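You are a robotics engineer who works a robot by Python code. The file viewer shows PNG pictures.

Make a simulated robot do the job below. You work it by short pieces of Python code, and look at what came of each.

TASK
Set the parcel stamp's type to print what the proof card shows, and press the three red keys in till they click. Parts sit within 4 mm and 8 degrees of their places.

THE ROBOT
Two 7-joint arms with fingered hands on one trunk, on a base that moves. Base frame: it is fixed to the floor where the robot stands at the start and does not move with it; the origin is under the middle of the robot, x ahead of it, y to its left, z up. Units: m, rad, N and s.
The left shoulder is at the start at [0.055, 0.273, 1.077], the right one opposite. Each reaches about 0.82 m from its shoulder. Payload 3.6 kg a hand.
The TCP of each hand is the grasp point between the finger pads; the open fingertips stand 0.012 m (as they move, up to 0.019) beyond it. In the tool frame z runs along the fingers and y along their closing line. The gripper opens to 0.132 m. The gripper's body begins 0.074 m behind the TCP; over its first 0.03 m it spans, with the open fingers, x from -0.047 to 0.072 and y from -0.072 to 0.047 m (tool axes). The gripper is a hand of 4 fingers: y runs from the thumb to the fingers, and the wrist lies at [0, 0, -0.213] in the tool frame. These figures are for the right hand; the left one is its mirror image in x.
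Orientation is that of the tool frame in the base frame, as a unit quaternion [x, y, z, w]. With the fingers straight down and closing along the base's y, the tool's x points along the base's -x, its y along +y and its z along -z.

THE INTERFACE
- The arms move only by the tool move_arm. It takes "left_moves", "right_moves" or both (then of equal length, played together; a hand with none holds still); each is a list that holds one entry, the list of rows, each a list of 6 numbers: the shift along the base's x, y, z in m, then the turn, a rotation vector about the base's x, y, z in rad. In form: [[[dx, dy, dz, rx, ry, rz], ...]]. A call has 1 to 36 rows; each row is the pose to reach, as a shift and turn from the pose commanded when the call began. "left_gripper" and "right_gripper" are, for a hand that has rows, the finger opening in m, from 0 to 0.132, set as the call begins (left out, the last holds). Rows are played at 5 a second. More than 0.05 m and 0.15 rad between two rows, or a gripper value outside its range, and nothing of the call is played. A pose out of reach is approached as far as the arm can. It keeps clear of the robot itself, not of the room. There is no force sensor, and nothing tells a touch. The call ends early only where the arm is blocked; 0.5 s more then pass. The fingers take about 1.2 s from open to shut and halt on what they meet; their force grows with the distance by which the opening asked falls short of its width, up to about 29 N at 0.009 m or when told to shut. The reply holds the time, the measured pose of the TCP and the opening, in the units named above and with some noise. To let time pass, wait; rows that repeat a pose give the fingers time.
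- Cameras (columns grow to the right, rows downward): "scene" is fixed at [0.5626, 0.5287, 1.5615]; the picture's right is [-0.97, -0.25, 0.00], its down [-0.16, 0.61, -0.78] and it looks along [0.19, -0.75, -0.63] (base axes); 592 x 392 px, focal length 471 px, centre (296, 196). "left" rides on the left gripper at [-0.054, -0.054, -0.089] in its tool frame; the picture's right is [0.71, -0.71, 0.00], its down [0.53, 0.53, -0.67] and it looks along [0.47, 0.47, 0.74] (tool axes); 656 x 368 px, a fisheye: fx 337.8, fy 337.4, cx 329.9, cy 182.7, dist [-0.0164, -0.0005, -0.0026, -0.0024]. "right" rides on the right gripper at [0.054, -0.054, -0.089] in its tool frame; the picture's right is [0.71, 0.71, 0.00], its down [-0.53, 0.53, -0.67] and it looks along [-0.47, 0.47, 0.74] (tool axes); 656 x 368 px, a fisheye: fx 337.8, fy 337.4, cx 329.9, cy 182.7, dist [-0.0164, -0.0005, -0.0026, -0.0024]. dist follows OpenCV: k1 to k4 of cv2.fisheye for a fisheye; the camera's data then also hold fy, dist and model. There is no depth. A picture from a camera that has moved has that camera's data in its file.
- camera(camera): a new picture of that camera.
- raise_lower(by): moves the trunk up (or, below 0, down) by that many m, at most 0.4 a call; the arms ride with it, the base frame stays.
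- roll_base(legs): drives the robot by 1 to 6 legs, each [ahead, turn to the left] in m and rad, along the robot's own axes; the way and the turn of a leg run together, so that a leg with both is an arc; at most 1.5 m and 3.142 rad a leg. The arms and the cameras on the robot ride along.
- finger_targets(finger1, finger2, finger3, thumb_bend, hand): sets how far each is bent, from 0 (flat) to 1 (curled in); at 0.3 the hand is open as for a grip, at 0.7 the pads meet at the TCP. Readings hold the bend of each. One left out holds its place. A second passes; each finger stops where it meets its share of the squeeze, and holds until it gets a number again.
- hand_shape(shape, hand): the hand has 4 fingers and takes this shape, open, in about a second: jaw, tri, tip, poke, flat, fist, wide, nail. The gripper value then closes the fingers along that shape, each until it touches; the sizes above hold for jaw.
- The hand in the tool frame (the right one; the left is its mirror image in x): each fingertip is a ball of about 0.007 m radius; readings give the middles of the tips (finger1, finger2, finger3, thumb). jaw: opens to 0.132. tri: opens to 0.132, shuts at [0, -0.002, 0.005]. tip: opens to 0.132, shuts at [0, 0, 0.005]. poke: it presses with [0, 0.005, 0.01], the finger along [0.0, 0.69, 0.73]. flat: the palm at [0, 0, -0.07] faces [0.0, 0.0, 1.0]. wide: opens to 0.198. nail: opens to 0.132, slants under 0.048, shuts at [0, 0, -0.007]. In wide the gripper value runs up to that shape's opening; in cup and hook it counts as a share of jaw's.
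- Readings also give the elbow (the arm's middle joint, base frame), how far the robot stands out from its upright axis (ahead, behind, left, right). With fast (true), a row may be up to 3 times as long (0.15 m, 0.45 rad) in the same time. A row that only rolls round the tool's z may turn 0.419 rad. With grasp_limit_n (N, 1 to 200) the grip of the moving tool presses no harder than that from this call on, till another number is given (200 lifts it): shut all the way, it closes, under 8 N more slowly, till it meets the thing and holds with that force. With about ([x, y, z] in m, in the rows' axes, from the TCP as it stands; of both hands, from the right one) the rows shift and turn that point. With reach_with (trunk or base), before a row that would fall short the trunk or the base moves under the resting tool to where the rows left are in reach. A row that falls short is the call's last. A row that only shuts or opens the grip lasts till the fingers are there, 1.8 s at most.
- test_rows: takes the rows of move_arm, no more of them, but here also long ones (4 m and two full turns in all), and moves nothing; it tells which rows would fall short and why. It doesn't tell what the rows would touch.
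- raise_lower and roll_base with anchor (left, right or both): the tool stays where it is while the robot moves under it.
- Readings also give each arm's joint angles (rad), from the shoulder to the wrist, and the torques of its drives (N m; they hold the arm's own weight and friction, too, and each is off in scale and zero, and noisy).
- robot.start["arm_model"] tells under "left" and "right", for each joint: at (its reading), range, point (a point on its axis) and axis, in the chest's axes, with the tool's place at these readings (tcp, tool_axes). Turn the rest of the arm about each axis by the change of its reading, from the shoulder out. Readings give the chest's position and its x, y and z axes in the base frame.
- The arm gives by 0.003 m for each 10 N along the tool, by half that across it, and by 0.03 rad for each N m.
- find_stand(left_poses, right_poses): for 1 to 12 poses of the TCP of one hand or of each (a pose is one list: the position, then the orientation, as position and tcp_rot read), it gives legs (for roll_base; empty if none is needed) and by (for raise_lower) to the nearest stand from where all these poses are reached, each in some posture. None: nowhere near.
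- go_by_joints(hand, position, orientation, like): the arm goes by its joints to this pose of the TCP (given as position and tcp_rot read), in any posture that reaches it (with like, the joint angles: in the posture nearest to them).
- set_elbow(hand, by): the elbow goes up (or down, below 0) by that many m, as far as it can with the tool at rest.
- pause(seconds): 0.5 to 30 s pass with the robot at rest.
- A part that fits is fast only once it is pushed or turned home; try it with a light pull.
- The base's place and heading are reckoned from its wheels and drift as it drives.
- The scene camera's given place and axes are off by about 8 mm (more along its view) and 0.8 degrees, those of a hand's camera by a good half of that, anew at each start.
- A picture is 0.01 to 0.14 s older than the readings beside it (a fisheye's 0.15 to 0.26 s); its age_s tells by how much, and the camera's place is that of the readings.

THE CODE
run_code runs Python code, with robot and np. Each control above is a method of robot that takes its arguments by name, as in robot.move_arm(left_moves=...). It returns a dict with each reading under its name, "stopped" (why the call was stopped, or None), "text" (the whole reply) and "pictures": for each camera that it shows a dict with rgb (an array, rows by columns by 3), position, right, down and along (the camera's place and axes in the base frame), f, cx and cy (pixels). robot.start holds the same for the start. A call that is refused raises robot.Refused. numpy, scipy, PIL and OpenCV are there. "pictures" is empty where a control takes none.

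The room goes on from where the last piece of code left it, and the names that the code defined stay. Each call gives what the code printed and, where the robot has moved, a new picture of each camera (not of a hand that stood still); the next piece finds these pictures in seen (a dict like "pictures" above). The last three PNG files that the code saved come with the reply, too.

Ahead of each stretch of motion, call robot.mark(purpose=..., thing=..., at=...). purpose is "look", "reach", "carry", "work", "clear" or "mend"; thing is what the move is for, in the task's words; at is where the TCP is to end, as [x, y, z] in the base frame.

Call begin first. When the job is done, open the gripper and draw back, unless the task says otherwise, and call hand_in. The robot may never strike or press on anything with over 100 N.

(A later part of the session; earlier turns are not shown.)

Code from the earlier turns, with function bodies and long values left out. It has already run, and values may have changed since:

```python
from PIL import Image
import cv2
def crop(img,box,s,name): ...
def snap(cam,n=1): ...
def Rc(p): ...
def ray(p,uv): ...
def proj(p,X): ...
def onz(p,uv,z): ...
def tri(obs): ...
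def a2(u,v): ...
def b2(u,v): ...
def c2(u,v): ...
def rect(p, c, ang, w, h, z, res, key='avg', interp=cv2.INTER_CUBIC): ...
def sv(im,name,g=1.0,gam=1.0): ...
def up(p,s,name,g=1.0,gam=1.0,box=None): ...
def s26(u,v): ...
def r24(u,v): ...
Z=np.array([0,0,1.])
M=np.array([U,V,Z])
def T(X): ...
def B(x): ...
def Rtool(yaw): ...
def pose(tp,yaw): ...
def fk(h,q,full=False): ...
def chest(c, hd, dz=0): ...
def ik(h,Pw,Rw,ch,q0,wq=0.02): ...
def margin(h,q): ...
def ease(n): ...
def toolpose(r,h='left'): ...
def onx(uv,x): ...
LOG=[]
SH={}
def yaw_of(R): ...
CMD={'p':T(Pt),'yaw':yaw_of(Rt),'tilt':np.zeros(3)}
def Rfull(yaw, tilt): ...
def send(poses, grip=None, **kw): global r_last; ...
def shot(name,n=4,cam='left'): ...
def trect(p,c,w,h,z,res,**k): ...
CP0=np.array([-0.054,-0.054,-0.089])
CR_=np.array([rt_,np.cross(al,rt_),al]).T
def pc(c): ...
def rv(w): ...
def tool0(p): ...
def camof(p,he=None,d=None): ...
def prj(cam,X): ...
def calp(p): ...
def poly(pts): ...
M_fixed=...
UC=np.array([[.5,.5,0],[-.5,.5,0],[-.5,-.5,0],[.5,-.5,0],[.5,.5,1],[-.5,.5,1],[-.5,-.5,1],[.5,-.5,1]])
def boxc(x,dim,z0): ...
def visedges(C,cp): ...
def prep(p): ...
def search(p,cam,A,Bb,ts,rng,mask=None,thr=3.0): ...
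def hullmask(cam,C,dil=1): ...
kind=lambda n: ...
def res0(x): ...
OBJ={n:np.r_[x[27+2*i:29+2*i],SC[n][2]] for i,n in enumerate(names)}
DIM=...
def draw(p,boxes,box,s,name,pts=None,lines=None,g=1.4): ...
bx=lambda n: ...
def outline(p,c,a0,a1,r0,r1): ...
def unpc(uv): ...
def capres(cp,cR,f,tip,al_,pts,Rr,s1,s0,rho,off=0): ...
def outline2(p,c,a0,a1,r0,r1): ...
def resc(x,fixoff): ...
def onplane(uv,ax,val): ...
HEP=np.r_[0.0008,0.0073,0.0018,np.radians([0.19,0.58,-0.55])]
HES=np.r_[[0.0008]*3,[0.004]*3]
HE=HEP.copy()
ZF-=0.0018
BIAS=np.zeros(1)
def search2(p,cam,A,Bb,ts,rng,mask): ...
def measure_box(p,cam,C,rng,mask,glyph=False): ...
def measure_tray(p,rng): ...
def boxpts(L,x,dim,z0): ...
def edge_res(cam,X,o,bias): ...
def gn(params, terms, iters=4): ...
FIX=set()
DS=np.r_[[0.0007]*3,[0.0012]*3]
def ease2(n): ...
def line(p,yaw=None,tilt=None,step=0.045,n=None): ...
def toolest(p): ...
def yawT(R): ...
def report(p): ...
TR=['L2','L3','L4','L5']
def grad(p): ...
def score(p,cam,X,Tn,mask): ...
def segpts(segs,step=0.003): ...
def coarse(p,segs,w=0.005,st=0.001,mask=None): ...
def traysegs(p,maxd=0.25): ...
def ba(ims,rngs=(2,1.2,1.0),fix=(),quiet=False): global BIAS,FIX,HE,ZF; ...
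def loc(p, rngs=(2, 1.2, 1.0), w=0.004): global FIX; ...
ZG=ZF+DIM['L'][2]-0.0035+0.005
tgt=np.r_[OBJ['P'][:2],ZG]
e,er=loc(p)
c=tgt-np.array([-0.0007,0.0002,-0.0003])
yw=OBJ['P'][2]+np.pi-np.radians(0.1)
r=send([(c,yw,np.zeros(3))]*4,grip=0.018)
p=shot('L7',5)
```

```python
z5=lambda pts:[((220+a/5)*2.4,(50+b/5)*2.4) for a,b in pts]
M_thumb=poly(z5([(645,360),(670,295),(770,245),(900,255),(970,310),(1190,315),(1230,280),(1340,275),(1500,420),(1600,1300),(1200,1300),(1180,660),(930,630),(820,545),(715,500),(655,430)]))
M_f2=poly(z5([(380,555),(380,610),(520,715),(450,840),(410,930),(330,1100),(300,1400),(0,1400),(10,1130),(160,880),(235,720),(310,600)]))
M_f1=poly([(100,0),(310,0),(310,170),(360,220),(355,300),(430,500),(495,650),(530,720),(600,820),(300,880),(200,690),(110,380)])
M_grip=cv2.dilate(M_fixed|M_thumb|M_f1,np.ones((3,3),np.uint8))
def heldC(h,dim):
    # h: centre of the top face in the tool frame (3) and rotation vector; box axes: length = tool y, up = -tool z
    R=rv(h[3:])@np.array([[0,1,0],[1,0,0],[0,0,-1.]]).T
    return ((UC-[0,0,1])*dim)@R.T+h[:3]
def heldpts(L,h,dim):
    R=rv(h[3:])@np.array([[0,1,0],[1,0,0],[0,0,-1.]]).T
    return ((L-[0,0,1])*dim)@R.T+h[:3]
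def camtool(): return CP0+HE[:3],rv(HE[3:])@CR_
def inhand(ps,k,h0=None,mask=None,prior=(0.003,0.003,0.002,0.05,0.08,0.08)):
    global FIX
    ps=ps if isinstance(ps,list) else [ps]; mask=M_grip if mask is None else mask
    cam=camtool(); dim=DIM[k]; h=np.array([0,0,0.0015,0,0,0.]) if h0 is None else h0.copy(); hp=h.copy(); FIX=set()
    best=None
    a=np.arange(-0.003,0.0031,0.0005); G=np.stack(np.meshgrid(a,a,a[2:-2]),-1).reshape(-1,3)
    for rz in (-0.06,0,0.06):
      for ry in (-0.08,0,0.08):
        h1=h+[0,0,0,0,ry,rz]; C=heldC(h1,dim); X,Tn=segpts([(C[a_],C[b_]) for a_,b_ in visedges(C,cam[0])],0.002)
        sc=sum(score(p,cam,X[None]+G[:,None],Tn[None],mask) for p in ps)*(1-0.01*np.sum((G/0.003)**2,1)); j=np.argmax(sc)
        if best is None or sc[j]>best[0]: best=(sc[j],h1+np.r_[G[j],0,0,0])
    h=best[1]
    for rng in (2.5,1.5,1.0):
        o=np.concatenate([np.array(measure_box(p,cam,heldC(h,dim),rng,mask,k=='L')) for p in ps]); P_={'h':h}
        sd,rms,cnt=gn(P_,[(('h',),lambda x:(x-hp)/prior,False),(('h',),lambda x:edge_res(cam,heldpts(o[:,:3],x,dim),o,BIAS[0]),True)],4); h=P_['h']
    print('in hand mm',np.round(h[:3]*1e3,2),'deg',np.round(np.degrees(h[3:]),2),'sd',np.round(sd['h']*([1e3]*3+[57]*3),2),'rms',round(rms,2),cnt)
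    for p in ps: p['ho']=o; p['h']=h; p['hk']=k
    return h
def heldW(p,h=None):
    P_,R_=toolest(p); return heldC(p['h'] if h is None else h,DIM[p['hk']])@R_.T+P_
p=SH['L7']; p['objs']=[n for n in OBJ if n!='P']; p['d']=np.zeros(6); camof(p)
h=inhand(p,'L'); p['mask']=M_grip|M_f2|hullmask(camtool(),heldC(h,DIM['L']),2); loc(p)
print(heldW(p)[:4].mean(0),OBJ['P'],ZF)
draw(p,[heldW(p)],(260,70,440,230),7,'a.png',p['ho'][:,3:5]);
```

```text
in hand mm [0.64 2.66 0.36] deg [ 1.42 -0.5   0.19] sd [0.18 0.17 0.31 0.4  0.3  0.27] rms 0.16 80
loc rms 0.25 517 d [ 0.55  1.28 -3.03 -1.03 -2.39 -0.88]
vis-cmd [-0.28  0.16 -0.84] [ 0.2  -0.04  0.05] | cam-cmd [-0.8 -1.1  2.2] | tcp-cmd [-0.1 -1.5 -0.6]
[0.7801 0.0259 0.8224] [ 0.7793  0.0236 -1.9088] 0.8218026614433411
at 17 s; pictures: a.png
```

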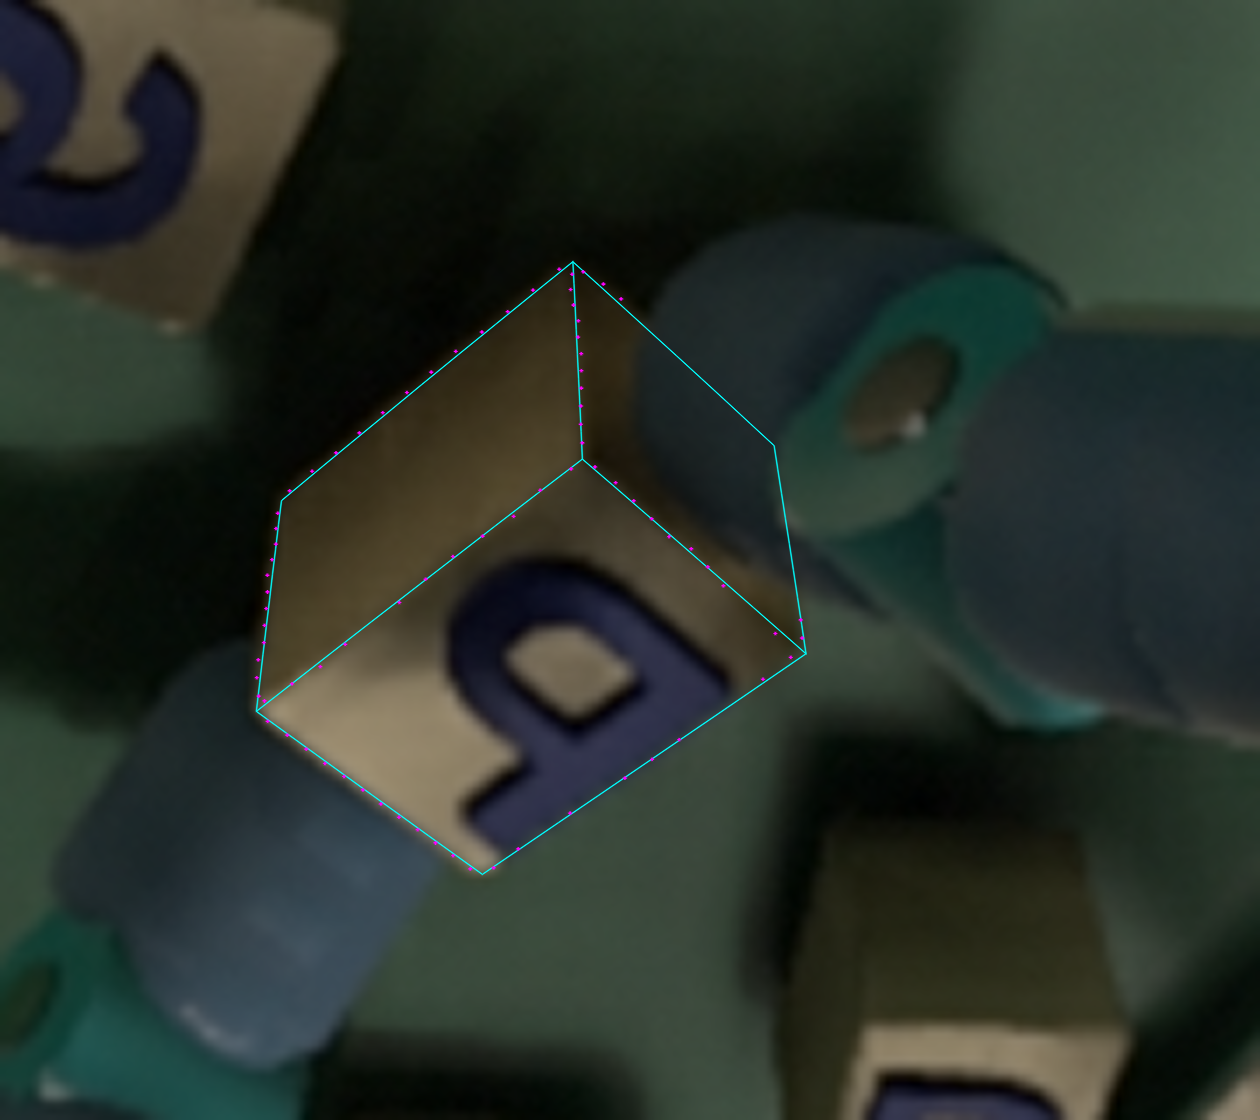

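```python
from scipy.ndimage import uniform_filter1d
def path(wps,smooth=0.9,vmax=0.042,wmax=0.142,acc=2.2,dec=3.0):
    # wps: list of (p, yaw[, tilt]); rounded corners, eased ends
    W=[np.r_[CMD['p'],CMD['yaw'],CMD['tilt']]]+[np.r_[w[0],w[1],(w[2] if len(w)>2 else np.zeros(3))] for w in wps]; W=np.array(W)
    cost=lambda D:np.maximum(np.linalg.norm(D[:,:3],axis=1)/vmax,(np.abs(D[:,3])+np.linalg.norm(D[:,4:],axis=1))/wmax)
    s=np.r_[0,np.cumsum(cost(np.diff(W,axis=0))+1e-6)]; ds=0.01; sd_=np.linspace(0,s[-1],max(3,int(s[-1]/ds)))
    D=np.stack([np.interp(sd_,s,W[:,k]) for k in range(7)],1); k=max(1,int(smooth/ds)); pad=k
    D=np.r_[np.repeat(D[:1],pad,0),D,np.repeat(D[-1:],pad,0)]; D=uniform_filter1d(D,k,axis=0,mode='nearest')
    s=np.r_[0,np.cumsum(cost(np.diff(D,axis=0))+1e-9)]; S=s[-1]
    for n in range(3,200):
        t=(np.arange(n*20)+.5)/20; v=np.minimum(1,np.minimum(t/acc,np.maximum(0,(n-0.3-t))/dec)); v=v*v*(3-2*v)
        cum=np.cumsum(v)[19::20]/20
        if cum[-1]>=S: break
    q=cum/cum[-1]*S; Q=np.stack([np.interp(q,s,D[:,k]) for k in range(7)],1); Q[-1]=W[-1]
    return [(x[:3],x[3],x[4:]) for x in Q]
def chain(pts,r,n=5): return [(np.array(a)+(np.array(b)-a)*t,r) for a,b in zip(pts[:-1],pts[1:]) for t in np.linspace(0,1,n)]
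def handmodel(f1=None,f3=None):
    sp=lambda s:[(s*0.04,0,-0.082),(s*0.073,0,-0.044),(s*0.094,0,-0.006)]
    H={'f1':chain(f1 or sp(-1),0.0085),'f3':chain(f3 or sp(1),0.0085),'f2':chain([(0,0.04,-0.082),(0,0.048,-0.034),(0,0.024,0.005)],0.008),'th':chain([(0,-0.04,-0.082),(0,-0.048,-0.034),(0,-0.024,0.005)],0.008),
       'palm':[(np.array([0,0,-0.105]),0.052)],'cam':[(np.array([-0.056,-0.054,-0.095]),0.024),(np.array([-0.05,-0.05,-0.12]),0.015)],'wrist':[(np.array([0,0,-0.213]),0.068)]}
    return [k for k in H for _ in H[k]],np.array([c for k in H for c,_ in H[k]]),np.array([r for k in H for _,r in H[k]])
HM=handmodel(); WALL=1.01
CARD=np.array([[0.803,-0.287,0.82],[0.9217,-0.3059,1.0355],[0.7491,-0.5456,0.82]])
STB=[0.728,0.882,-0.24,-0.08,0.909]
def sdbox(X,lo,hi):
    q=np.maximum(lo-X,X-hi); return np.linalg.norm(np.maximum(q,0),axis=-1)+np.minimum(q.max(-1),0)
def envd(X,skip=()):
    e1=CARD[1]-CARD[0];e2=CARD[2]-CARD[0]; a=np.clip((X-CARD[0])@e1/(e1@e1),0,1); b=np.clip((X-CARD[0])@e2/(e2@e2),0,1)
    D={'wall':WALL-X[:,0],'card':np.linalg.norm(X-CARD[0]-a[:,None]*e1-b[:,None]*e2,axis=1),'floor':X[:,2]-ZF,'stamp':sdbox(X,np.array([STB[0],STB[2],0.8]),np.array([STB[1],STB[3],STB[4]]))}
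    for n,x,z0 in [(n,OBJ[n],ZF) for n in OBJ if n not in GONE]+[('@'+n,x,x[3]) for n,x in PLACED.items()]:
        if n in skip: continue
        dim=DIM[kind(n.lstrip('@'))]; c,s=np.cos(x[2]),np.sin(x[2]); Y=(X-[x[0],x[1],z0])@np.array([[c,-s,0],[s,c,0],[0,0,1]])
        D[n]=sdbox(Y,dim*[-.5,-.5,0],dim*[.5,.5,1])
    return D
GONE=set(); PLACED={}
def check(poses,skip=(),held=False,hm=None,lim=0.012):
    nm,C,Rr=hm or HM
    if held: nm=nm+['held']*2; C=np.r_[C,[[0,0.004,0.009],[0,-0.004,0.009]]]; Rr=np.r_[Rr,0.01,0.01]
    ps=[(CMD['p'],CMD['yaw'],CMD['tilt'])]+list(poses); ps=[tuple(a[k]*(1-t)+b[k]*t for k in range(3)) for a,b in zip(ps[:-1],ps[1:]) for t in (0.5,1)]
    X=np.concatenate([C@(M@Rfull(y,t)).T+p for p,y,t in ps]); out={}
    for k,d in envd(X,skip).items():
        d=(d.reshape(len(ps),-1)-Rr); i,j=np.unravel_index(np.argmin(d),d.shape)
        if d[i,j]<lim and not(nm[j]=='held' and k=='floor'): out[k]=(nm[j],int(i//2),round(float(d[i,j])*1e3,1))
    print('rows',len(poses),'near:',out); return out
GONE.add('P')
robot.mark(purpose='carry',thing='letter P',at=list(B([0.845,-0.21,0.925])))
c=CMD['p']; y=CMD['yaw']
ps=path([((c[0],c[1],0.875),y),((0.80,0.01,0.965),y+0.6),((0.83,-0.15,1.02),np.pi)])
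check(ps,held=True)
r=send(ps); print(r['left_fingertips'],r['left_bend'],r['left_joint angles'])
p=shot('M1',5); pr=shot('RM1',4,'right'); up(p,2.4,'a.png',1.3,0.8)
im,fs=trect(calp(p),(0.805,-0.16),0.2,0.2,0.909,0.0002); sv(im,'b.png',1.6,0.8)
```

```text
rows 18 near: {'G': ('f1', 0, 10.6)}
t 22.0 n 18 at [ 0.8311 -0.1499  1.0196] err mm [ 1.1  0.1 -0.4] deg [0.06 0.25 0.  ] gap 0.019 
[[-0.0857, 0.0003, -0.001], [0.0, 0.0167, 0.0057], [0.0846, 0.0002, -0.0009], [0.0001, -0.0151, 0.0051]] [0.18, 0.64, 0.18, 0.65] [1.911, 0.532, -1.712, 1.175, -1.082, 1.386, 1.325]
at 22 s; pictures: scene, left, a.png, b.png
```

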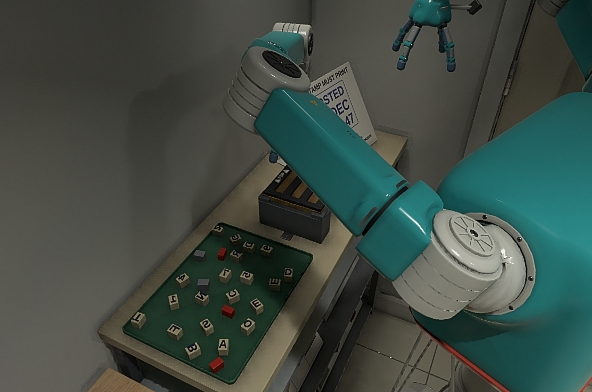

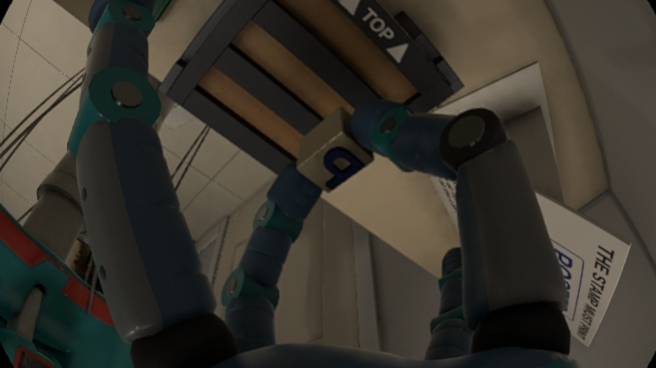

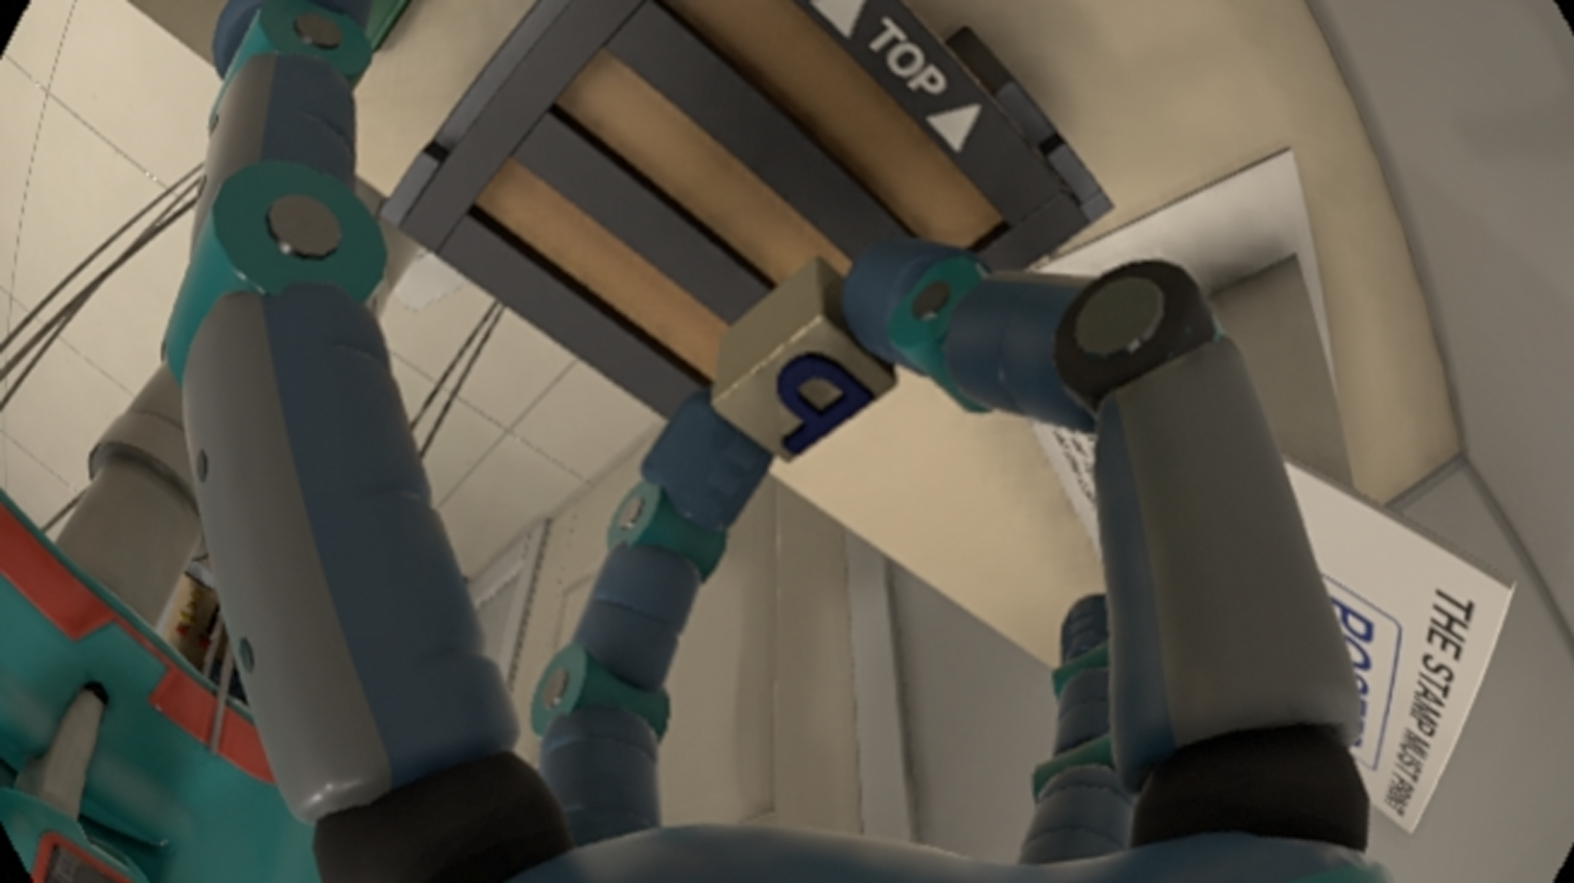

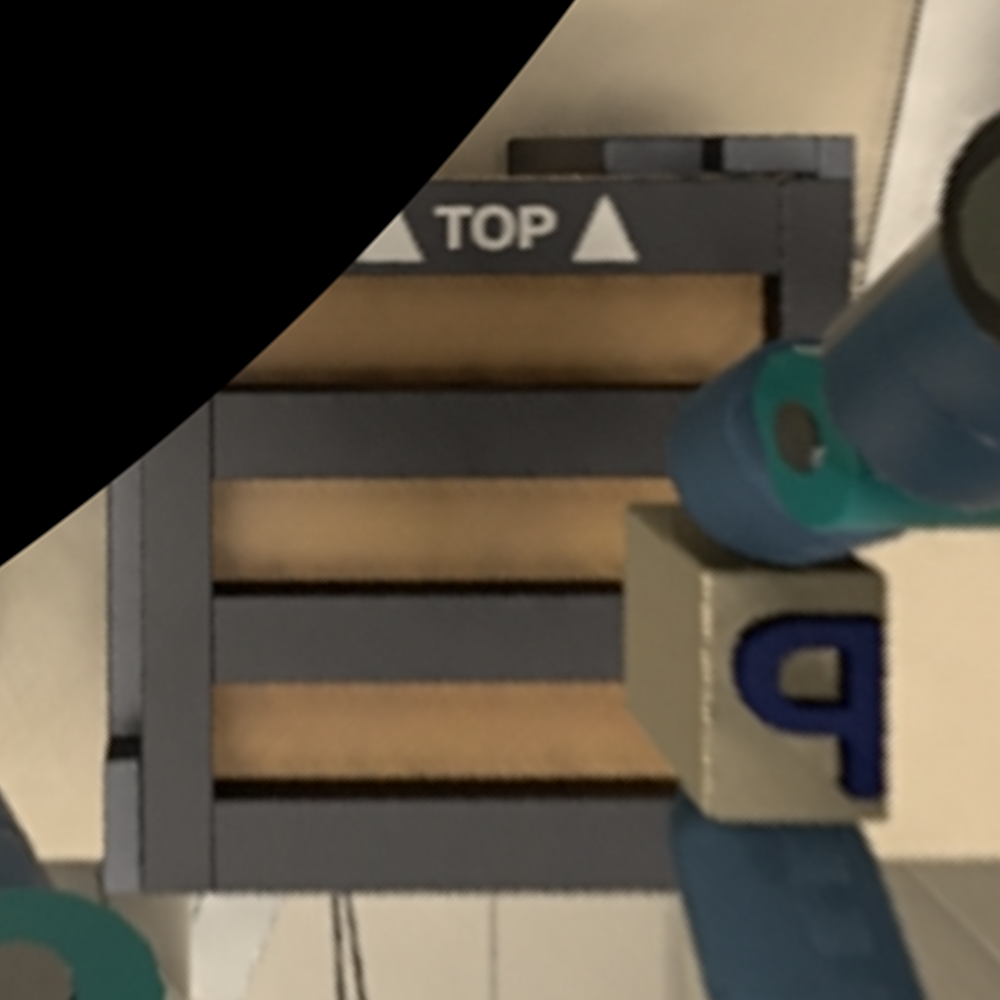

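```python
p=SH['M1']; p['d']=np.zeros(6); q=calp(p)
sh=T(onz(q,[r24(1030,270),r24(1292,150)],0.821)); print('sheet edge',sh)
n_=np.cross(sh[1]-sh[0],Z); n_/=np.linalg.norm(n_)
for uv in [(1515,583),(1400,517),(1285,460),(1040,430),(1297,255)]:
    d=T(ray(q,r24(*uv))[0]); o=T(q['position']); print(uv,o+d*((sh[0]-o)@n_)/(d@n_))
print('wall/table far edge',T(onz(q,[r24(1310,10),r24(1400,250),r24(1462,455),r24(1390,503)],0.82)))
print('near edge',T(onz(q,[r24(780,480),r24(1050,665)],0.82)))
R2=SH['RM1']
print('tri card tl',T(tri([(q,r24(1515,583)),(R2,(309,296))])[0]),'card bl',T(onz(R2,(356,108),0.82)))
M_grip=cv2.dilate(M_fixed|M_thumb|poly([(100,0),(375,0),(372,60),(358,170),(390,240),(380,310),(440,500),(500,650),(530,720),(600,820),(300,880),(200,690),(110,380)])|poly([(1055,590),(1110,590),(1110,800),(1025,800)]),np.ones((3,3),np.uint8))
h=inhand(p,'L')
ST=np.array([0.7982,-0.1593,0.0,0.910]); SD=np.array([0.1125,0.0235,0.0403,0.006,0.070,0.0705])  # groove length,width,pitch,depth; outer half u, half v
def stpts(L,st,sd):
    # L rows: a*pitch + b*width + c*outer_u | d*length + e*outer_v | f*depth
    u=L[:,0]*sd[2]+L[:,1]*sd[1]+L[:,2]*sd[4]; v=L[:,3]*sd[0]+L[:,4]*sd[5]; z=-L[:,5]*sd[3]; c,s=np.cos(st[2]),np.sin(st[2])
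    return np.stack([st[0]+c*u-s*v,st[1]+s*u+c*v,st[3]+z],1)
def stedges(cp):
    E=[]
    for a in (1,0,-1):
        uc=ST[0]+a*SD[2]
        for b in (-.5,.5):
            E.append(([a,b,0,-.5,0,0],[a,b,0,.5,0,0],'top'))
            w=(cp[0]-(uc+b*SD[1]))*(-np.sign(b))/(cp[2]-ST[3])
            if w>0.12: E.append(([a,b,0,-.45,0,1],[a,b,0,.45,0,1],'floor'))
            E.append(([a,-.5,0,b,0,0],[a,.5,0,b,0,0],'top'))
            w=(cp[1]-(ST[1]+b*SD[0]))*(-np.sign(b))/(cp[2]-ST[3])
            if w>0.12: E.append(([a,-.3,0,b,0,1],[a,.3,0,b,0,1],'floor'))
    E.append(([0,0,-1,0,-0.6,0],[0,0,-1,0,0.6,0],'out'))
    return [(np.array(a,float),np.array(b,float),k) for a,b,k in E]
def stsegs(p): return [tuple(stpts(np.array([a,b]),ST,SD)) for a,b,k in stedges(camof(p)[0])]
def placedC(n): x=PLACED[n]; return boxc(x,DIM[kind(n)],x[3])
def measure_stamp(p,rng):
    cam=camof(p); mask=p['mask'].copy(); out=[]
    for n in p.get('placed',[]):
        if n in PLACED: mask|=hullmask(cam,placedC(n),2)
    for a,b,k in stedges(cam[0]):
        A_,B_=stpts(np.array([a,b]),ST,SD); ln=np.linalg.norm(B_-A_); ts=(np.arange(int(ln/0.002))+.5)/int(ln/0.002); ts=ts[(ts*ln>0.002)&((1-ts)*ln>0.002)]
        X=A_+(B_-A_)*ts[:,None]; vis=(((X-cam[0])@cam[1])[:,2]>0.02)&(np.abs(prj(cam,X)-[328,184])<[325,182]).all(1)
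        if k=='top':
            a2=a.copy();a2[5]=1; sep=np.linalg.norm(np.cross(np.c_[prj(cam,X-[0,0,SD[3]])-prj(cam,X),np.zeros(len(X))],np.c_[(lambda t:t/np.linalg.norm(t,axis=1,keepdims=True))(prj(cam,X+(B_-A_)*1e-3)-prj(cam,X)),np.zeros(len(X))]),axis=1)
            inw=np.array([-np.sign(a[1]),0,0]) if a[1]==b[1] else np.array([0,-np.sign(a[3]),0])
            vis&=~(((cam[0]-X)@inw>-0.003)&(sep<3))
        if vis.sum()<2: continue
        ts=ts[vis]; ok,q,n,s,sg=search2(p,cam,A_,B_,ts,rng,mask)
        for i in np.where(ok)[0]: out.append(np.r_[0,0,0,q[i],n[i],min(1,s[i]/12)*(0.5 if k=='floor' else 1),sg[i],a+(b-a)*ts[i]])
    p['so']=np.array(out); return p['so']
p['mask']=M_grip|M_f2|hullmask(camtool(),heldC(h,DIM['L']),2); p['placed']=[]
print(coarse(p,stsegs(p),0.004)); ST[[0,1,3]]-=p['d'][:3]; p['d']=np.zeros(6); print(ST)
o=measure_stamp(p,2.5)
draw(p,[heldW(p)],(140,0,480,210),4.5,'a.png',np.r_[o[:,3:5],p['ho'][:,3:5]],stsegs(p));
```

```text
sheet edge [[ 0.8327 -0.2899  0.821 ]
 [ 0.9608 -0.3186  0.821 ]]
(1515, 583) [ 0.9219 -0.3099  1.0325]
(1400, 517) [ 0.9019 -0.3054  0.9984]
(1285, 460) [ 0.8804 -0.3006  0.9639]
(1040, 430) [ 0.8138 -0.2856  0.9107]
(1297, 255) [ 0.9264 -0.3109  0.8837]
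wall/table far edge [[ 0.9998 -0.2686  0.82  ]
 [ 0.9951 -0.4097  0.82  ]
 [ 1.0027 -0.616   0.82  ]
 [ 0.938  -0.6135  0.82  ]]
near edge [[ 0.6692 -0.305   0.82  ]
 [ 0.671  -0.5745  0.82  ]]
tri card tl [ 0.921  -0.3042  1.0351] card bl [[ 0.7661 -0.2985  0.82  ]]
in hand mm [-0.59  1.97  0.28] deg [ 0.49  2.23 -0.26] sd [0.12 0.11 0.2  0.31 0.23 0.24] rms 0.25 71
[-0.0003 -0.0013 -0.001   0.      0.      0.    ]
[ 0.7985 -0.158   0.      0.911 ]
at 22 s; pictures: a.png
```

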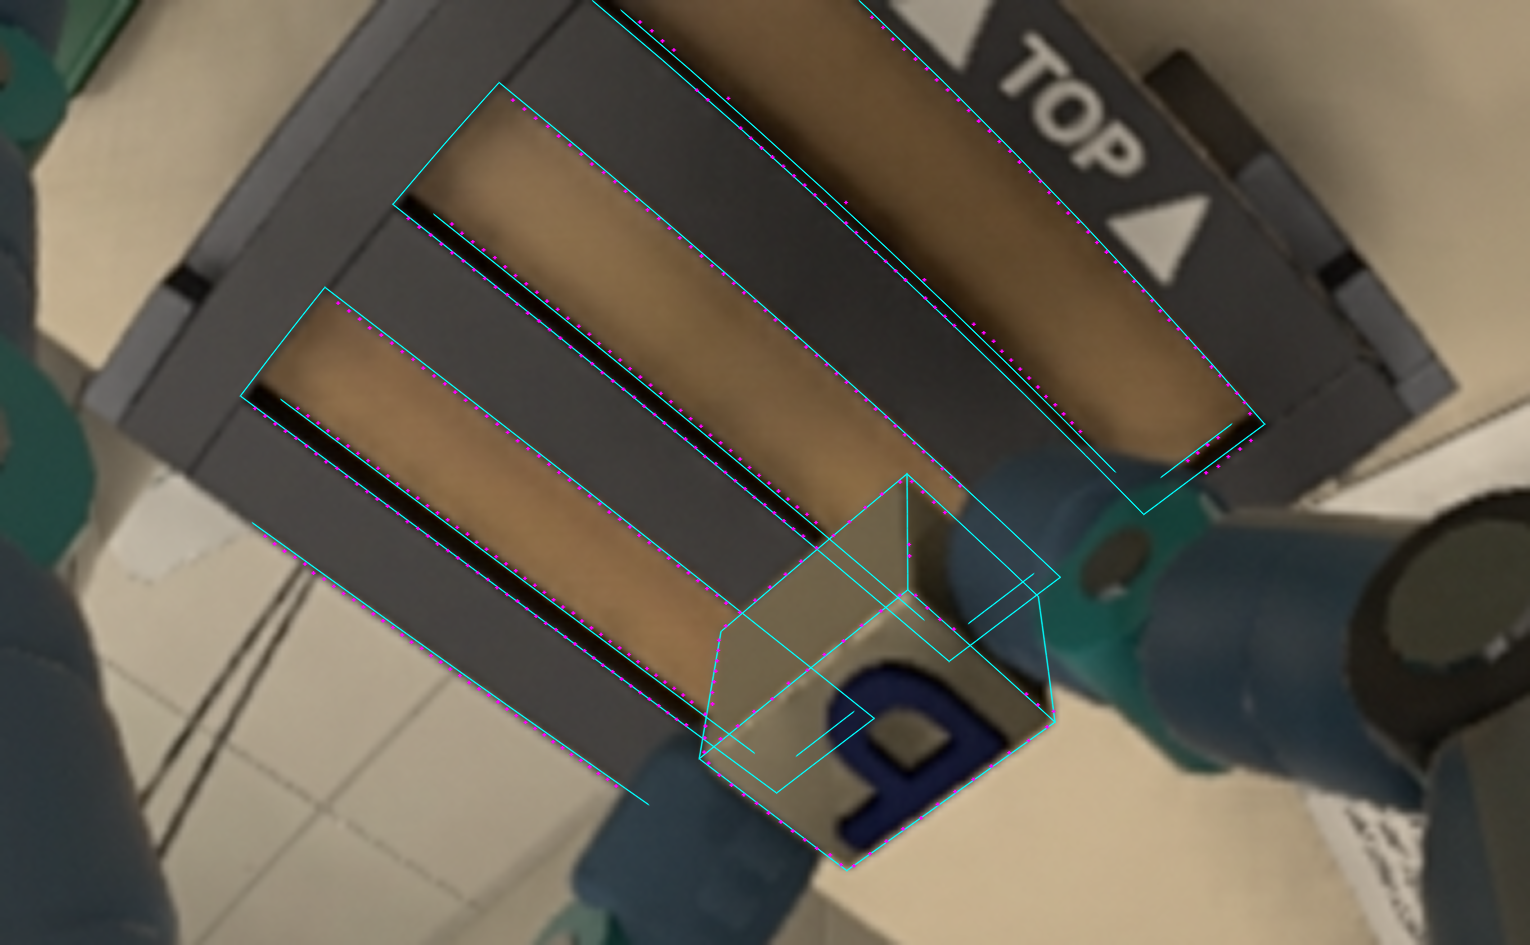

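```python
WALL=1.003; CARD=np.array([[0.793,-0.281,0.82],[0.9219,-0.3099,1.0325],[0.745,-0.5456,0.82]]); STB=[0.727,0.87,-0.23,-0.087,0.911]
ps=path([((0.8375,-0.20,0.965),np.pi),((0.8395,-0.2045,0.9407),np.pi)],dec=4)
check(ps,held=True)
r=send(ps); print(r['left_fingertips'],r['left_bend'])
p=shot('M2',6); p['d']=np.zeros(6); camof(p); h=inhand(p,'L'); p['mask']=M_grip|M_f2|hullmask(camtool(),heldC(h,DIM['L']),2); p['placed']=[]
print(coarse(p,stsegs(p),0.004))
def bast(ims,rngs=(2,1.5,1.0),fix=('he','bias')):
    global ST,SD,FIX,HE
    FIX=set(fix)
    for rng in rngs:
        P_={'he':HE.copy(),'st':ST.copy(),'sd':SD.copy()}; terms=[(('he',),lambda h,h0=HE.copy():(h-h0)/(HES/2),False),(('sd',),lambda x,x0=SD.copy():(x-x0)/0.003,False)]
        for nm in ims:
            p=SH[nm]; P_['i'+nm]=p['d'].copy(); terms.append((('i'+nm,),lambda d,s=p.get('ds',DS):d/s,False)); o=measure_stamp(p,rng)
            terms.append((('he','i'+nm,'st','sd'),lambda he,d,st,sd,p=p,o=o:edge_res(camof(p,he,d),stpts(o[:,9:],st,sd),o,BIAS[0]),True))
        sd,rms,cnt=gn(P_,terms,3); ST,SD,HE=P_['st'],P_['sd'],P_['he']
        for nm in ims: SH[nm]['d']=P_['i'+nm]
    print('rms',round(rms,2),cnt,'ST',ST,np.degrees(ST[2]),'SD',SD*1e3,'+-',sd['sd']*1e3)
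    for nm in ims[-5:]: print(' ',nm,np.round(SH[nm]['d']*1e3,2),end=' '); report(SH[nm])
bast(['M1','M2'])
draw(p,[heldW(p)],(140,0,480,260),4.5,'a.png',np.r_[p['so'][:,3:5],p['ho'][:,3:5]],stsegs(p)); up(p,2.4,'b.png',1.5,0.8)
pr=shot('RM2',4,'right'); up(pr,5,'c.png',1.4,0.8,(270,80,520,300))
```

```text
rows 6 near: {'stamp': ('held', 5, 10.7)}
t 23.7 n 6 at [ 0.8395 -0.2042  0.9386] err mm [-0.   0.3 -2.1] deg [0.06 0.25 0.24] gap 0.0182 
[[-0.0883, -0.0006, -0.0035], [0.0, 0.0167, 0.0057], [0.0893, 0.0, -0.004], [0.0001, -0.0151, 0.0051]] [0.13, 0.64, 0.14, 0.65]
in hand mm [-0.5   1.94  0.37] deg [ 0.7   2.07 -0.26] sd [0.14 0.14 0.25 0.34 0.2  0.22] rms 0.32 72
[-0.     -0.0003  0.0003  0.      0.      0.    ]
rms 0.13 637 ST [ 0.7993 -0.157   0.0003  0.9131] 0.015494652308971306 SD [113.2926  22.9613  39.8844   7.9781  69.678   70.4262] +- [3.     0.2349 0.4055 0.1153 0.71   3.    ]
  M1 [ 0.19  0.47 -0.29 -0.69 -0.25 -2.22] vis-cmd [ 0.57 -1.33  1.59] [-0.16  0.27 -0.12] | cam-cmd [ 0.4 -1.8  1.9] | tcp-cmd [ 1.1  0.1 -0.4]
  M2 [-0.19 -0.47  0.29  1.5  -0.62  2.26] vis-cmd [-0.61 -0.49  0.31] [0.02 0.24 0.24] | cam-cmd [-0.4 -0.   0. ] | tcp-cmd [-0.   0.3 -2.1]
at 24 s; pictures: scene, left, a.png, b.png, c.png
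```

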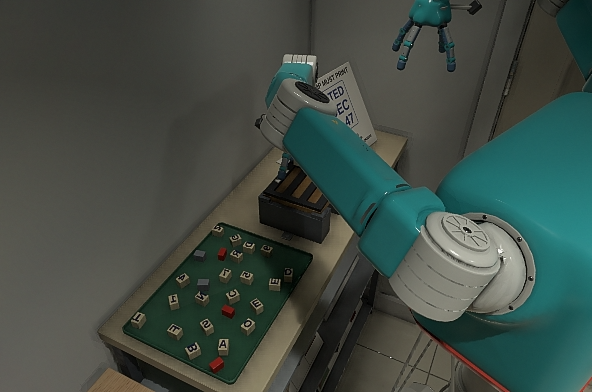

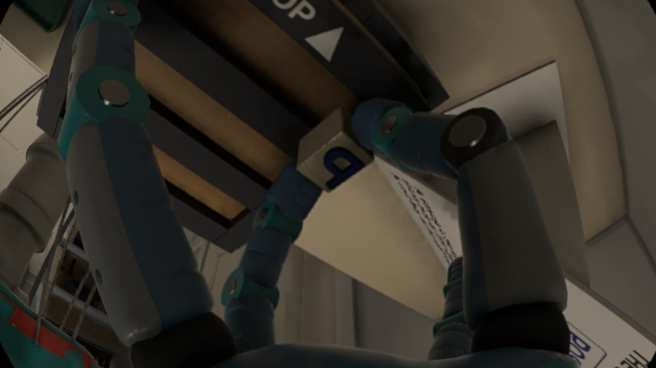

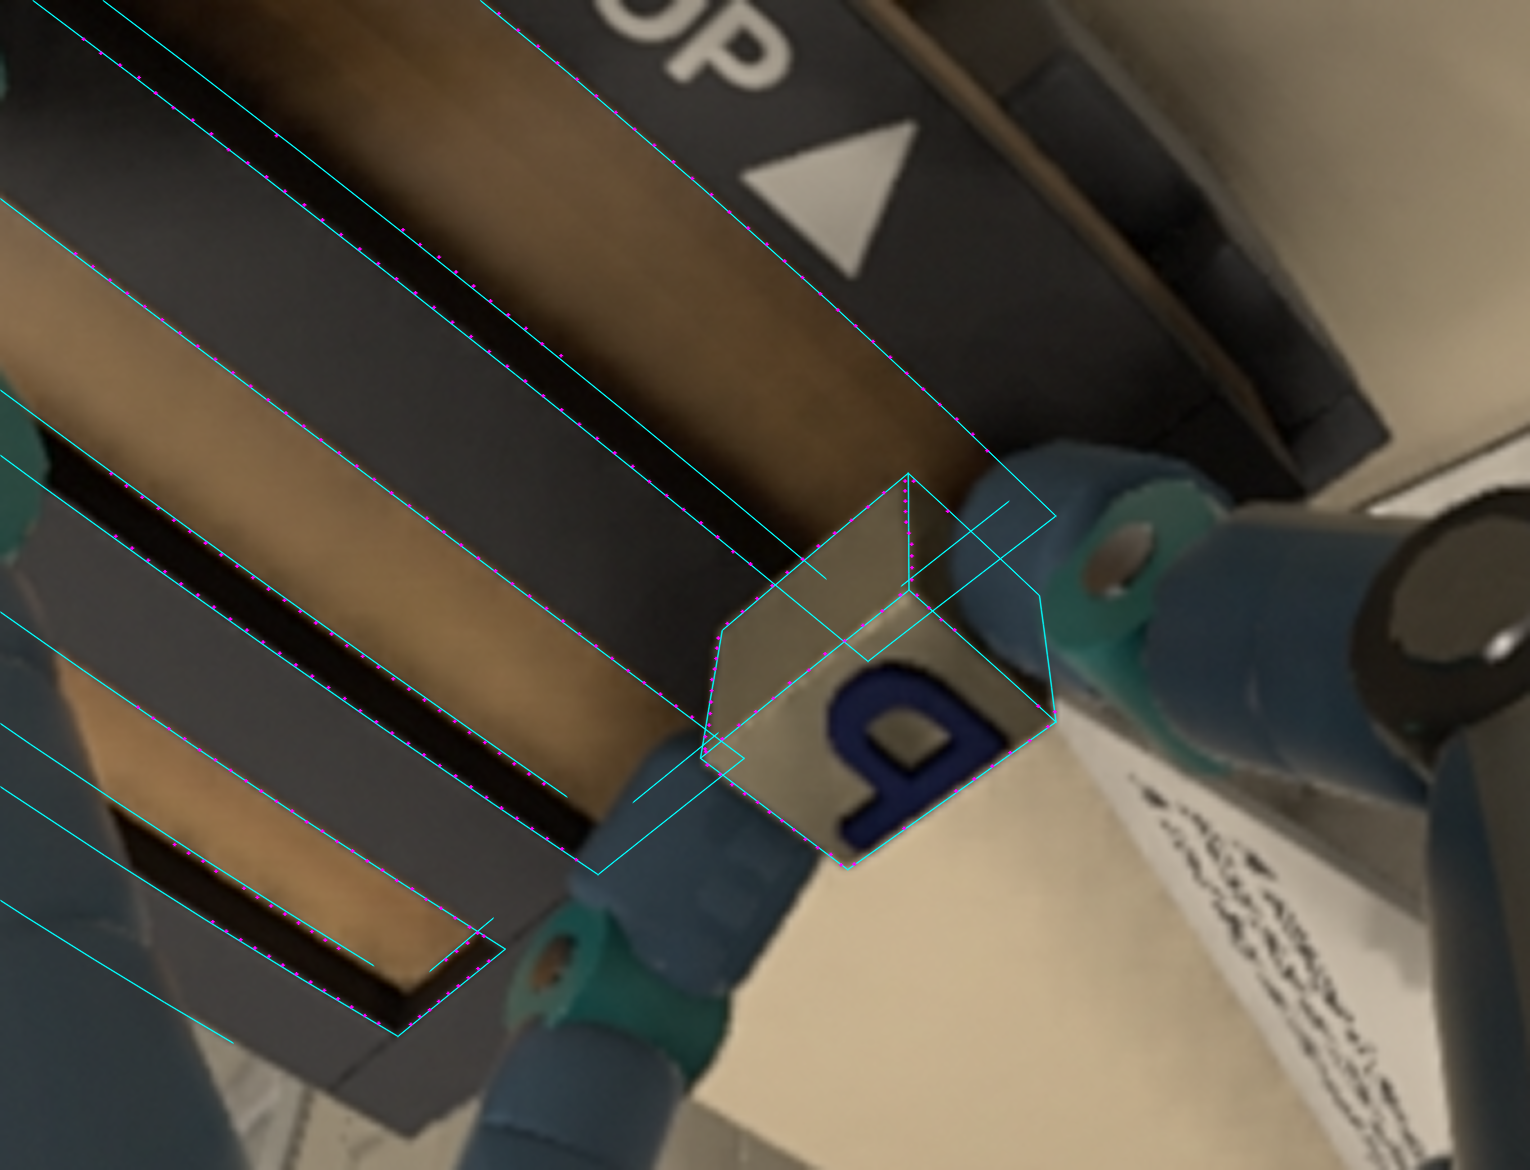

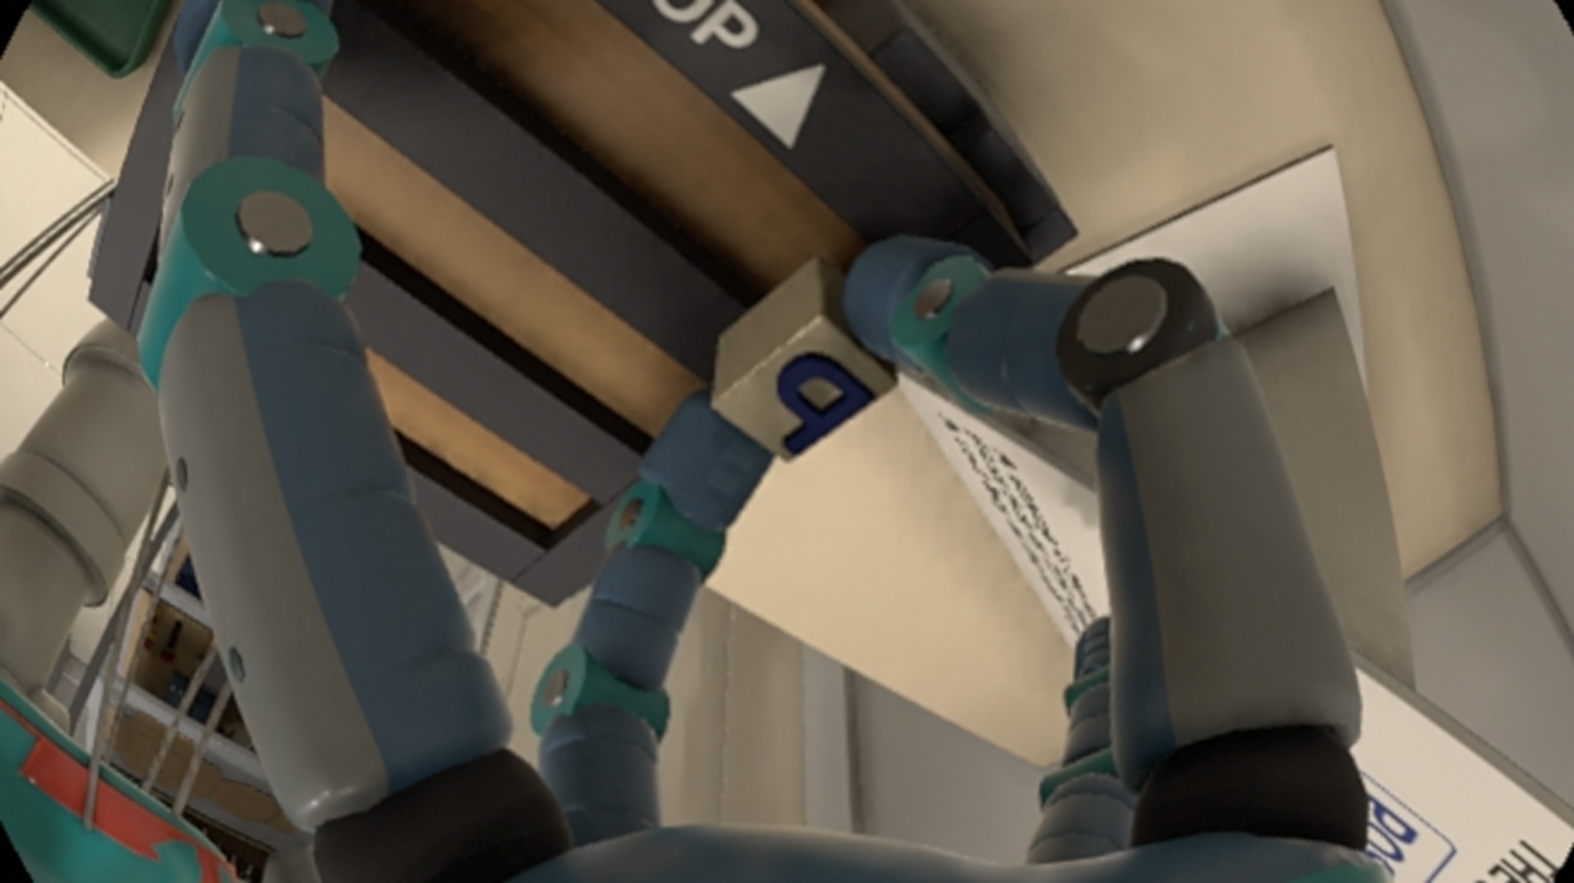

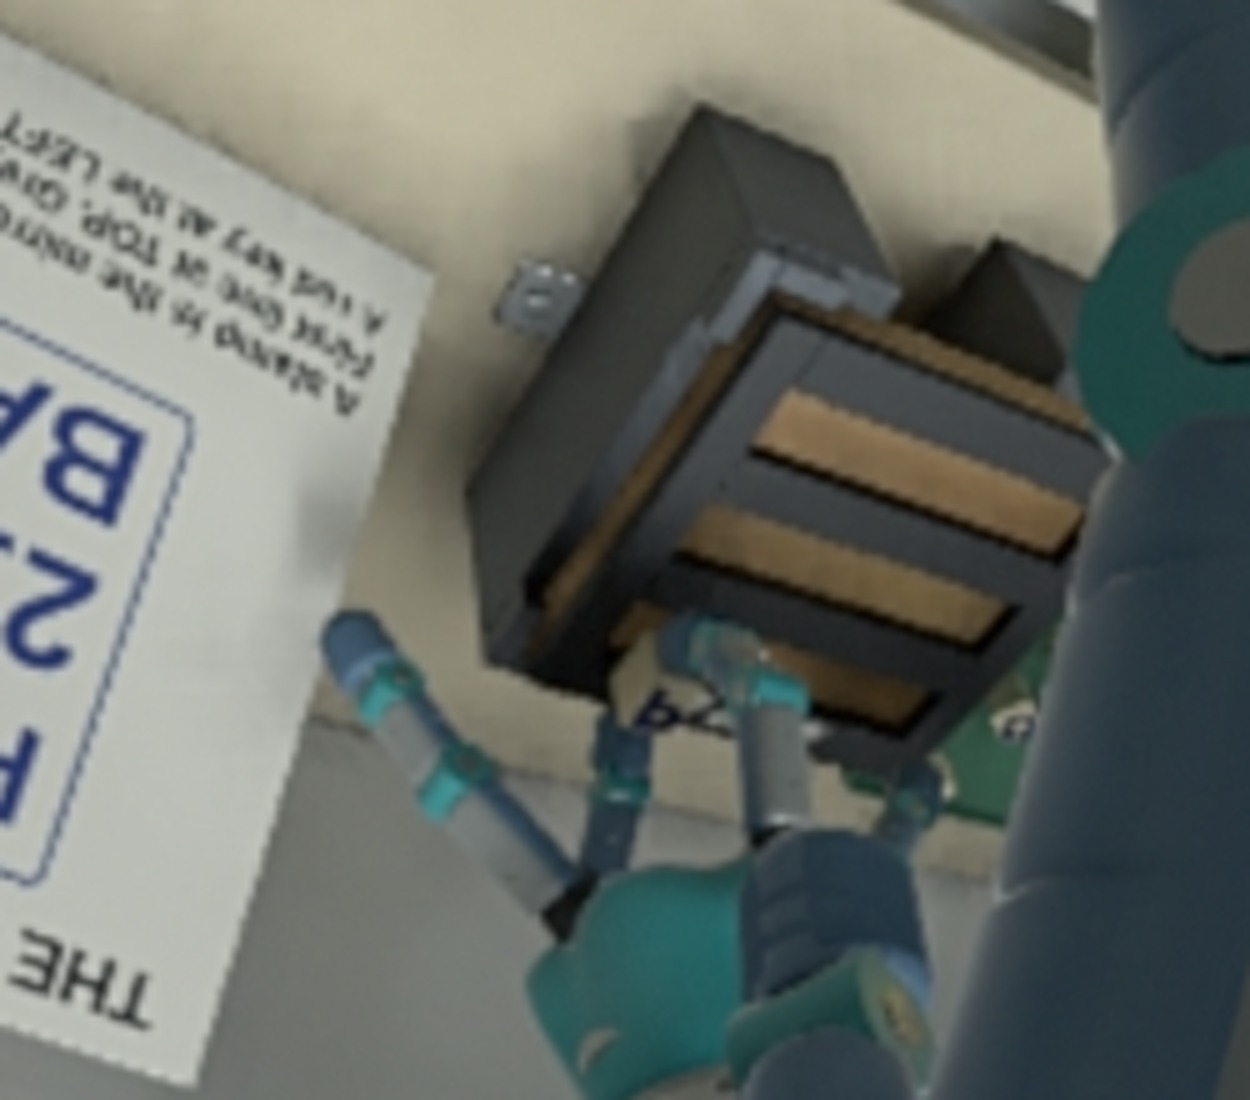

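```python
def zoomheld(p,h,k='L',s=10,box=(290,98,385,200),g=2.2):
    P_,R_=toolest(p); return draw(p,[heldC(h,DIM[k])@R_.T+P_] if h is not None else [],box,s,None,None,None,g)
Image.fromarray(np.concatenate([zoomheld(SH['L7'],None),zoomheld(SH['M2'],None)],1)).save('a.png')
Image.fromarray(np.concatenate([zoomheld(SH['L7'],SH['L7']['h']),zoomheld(SH['M2'],SH['M2']['h'])],1)).save('b.png')
```

```text
at 24 s; pictures: a.png, b.png
```

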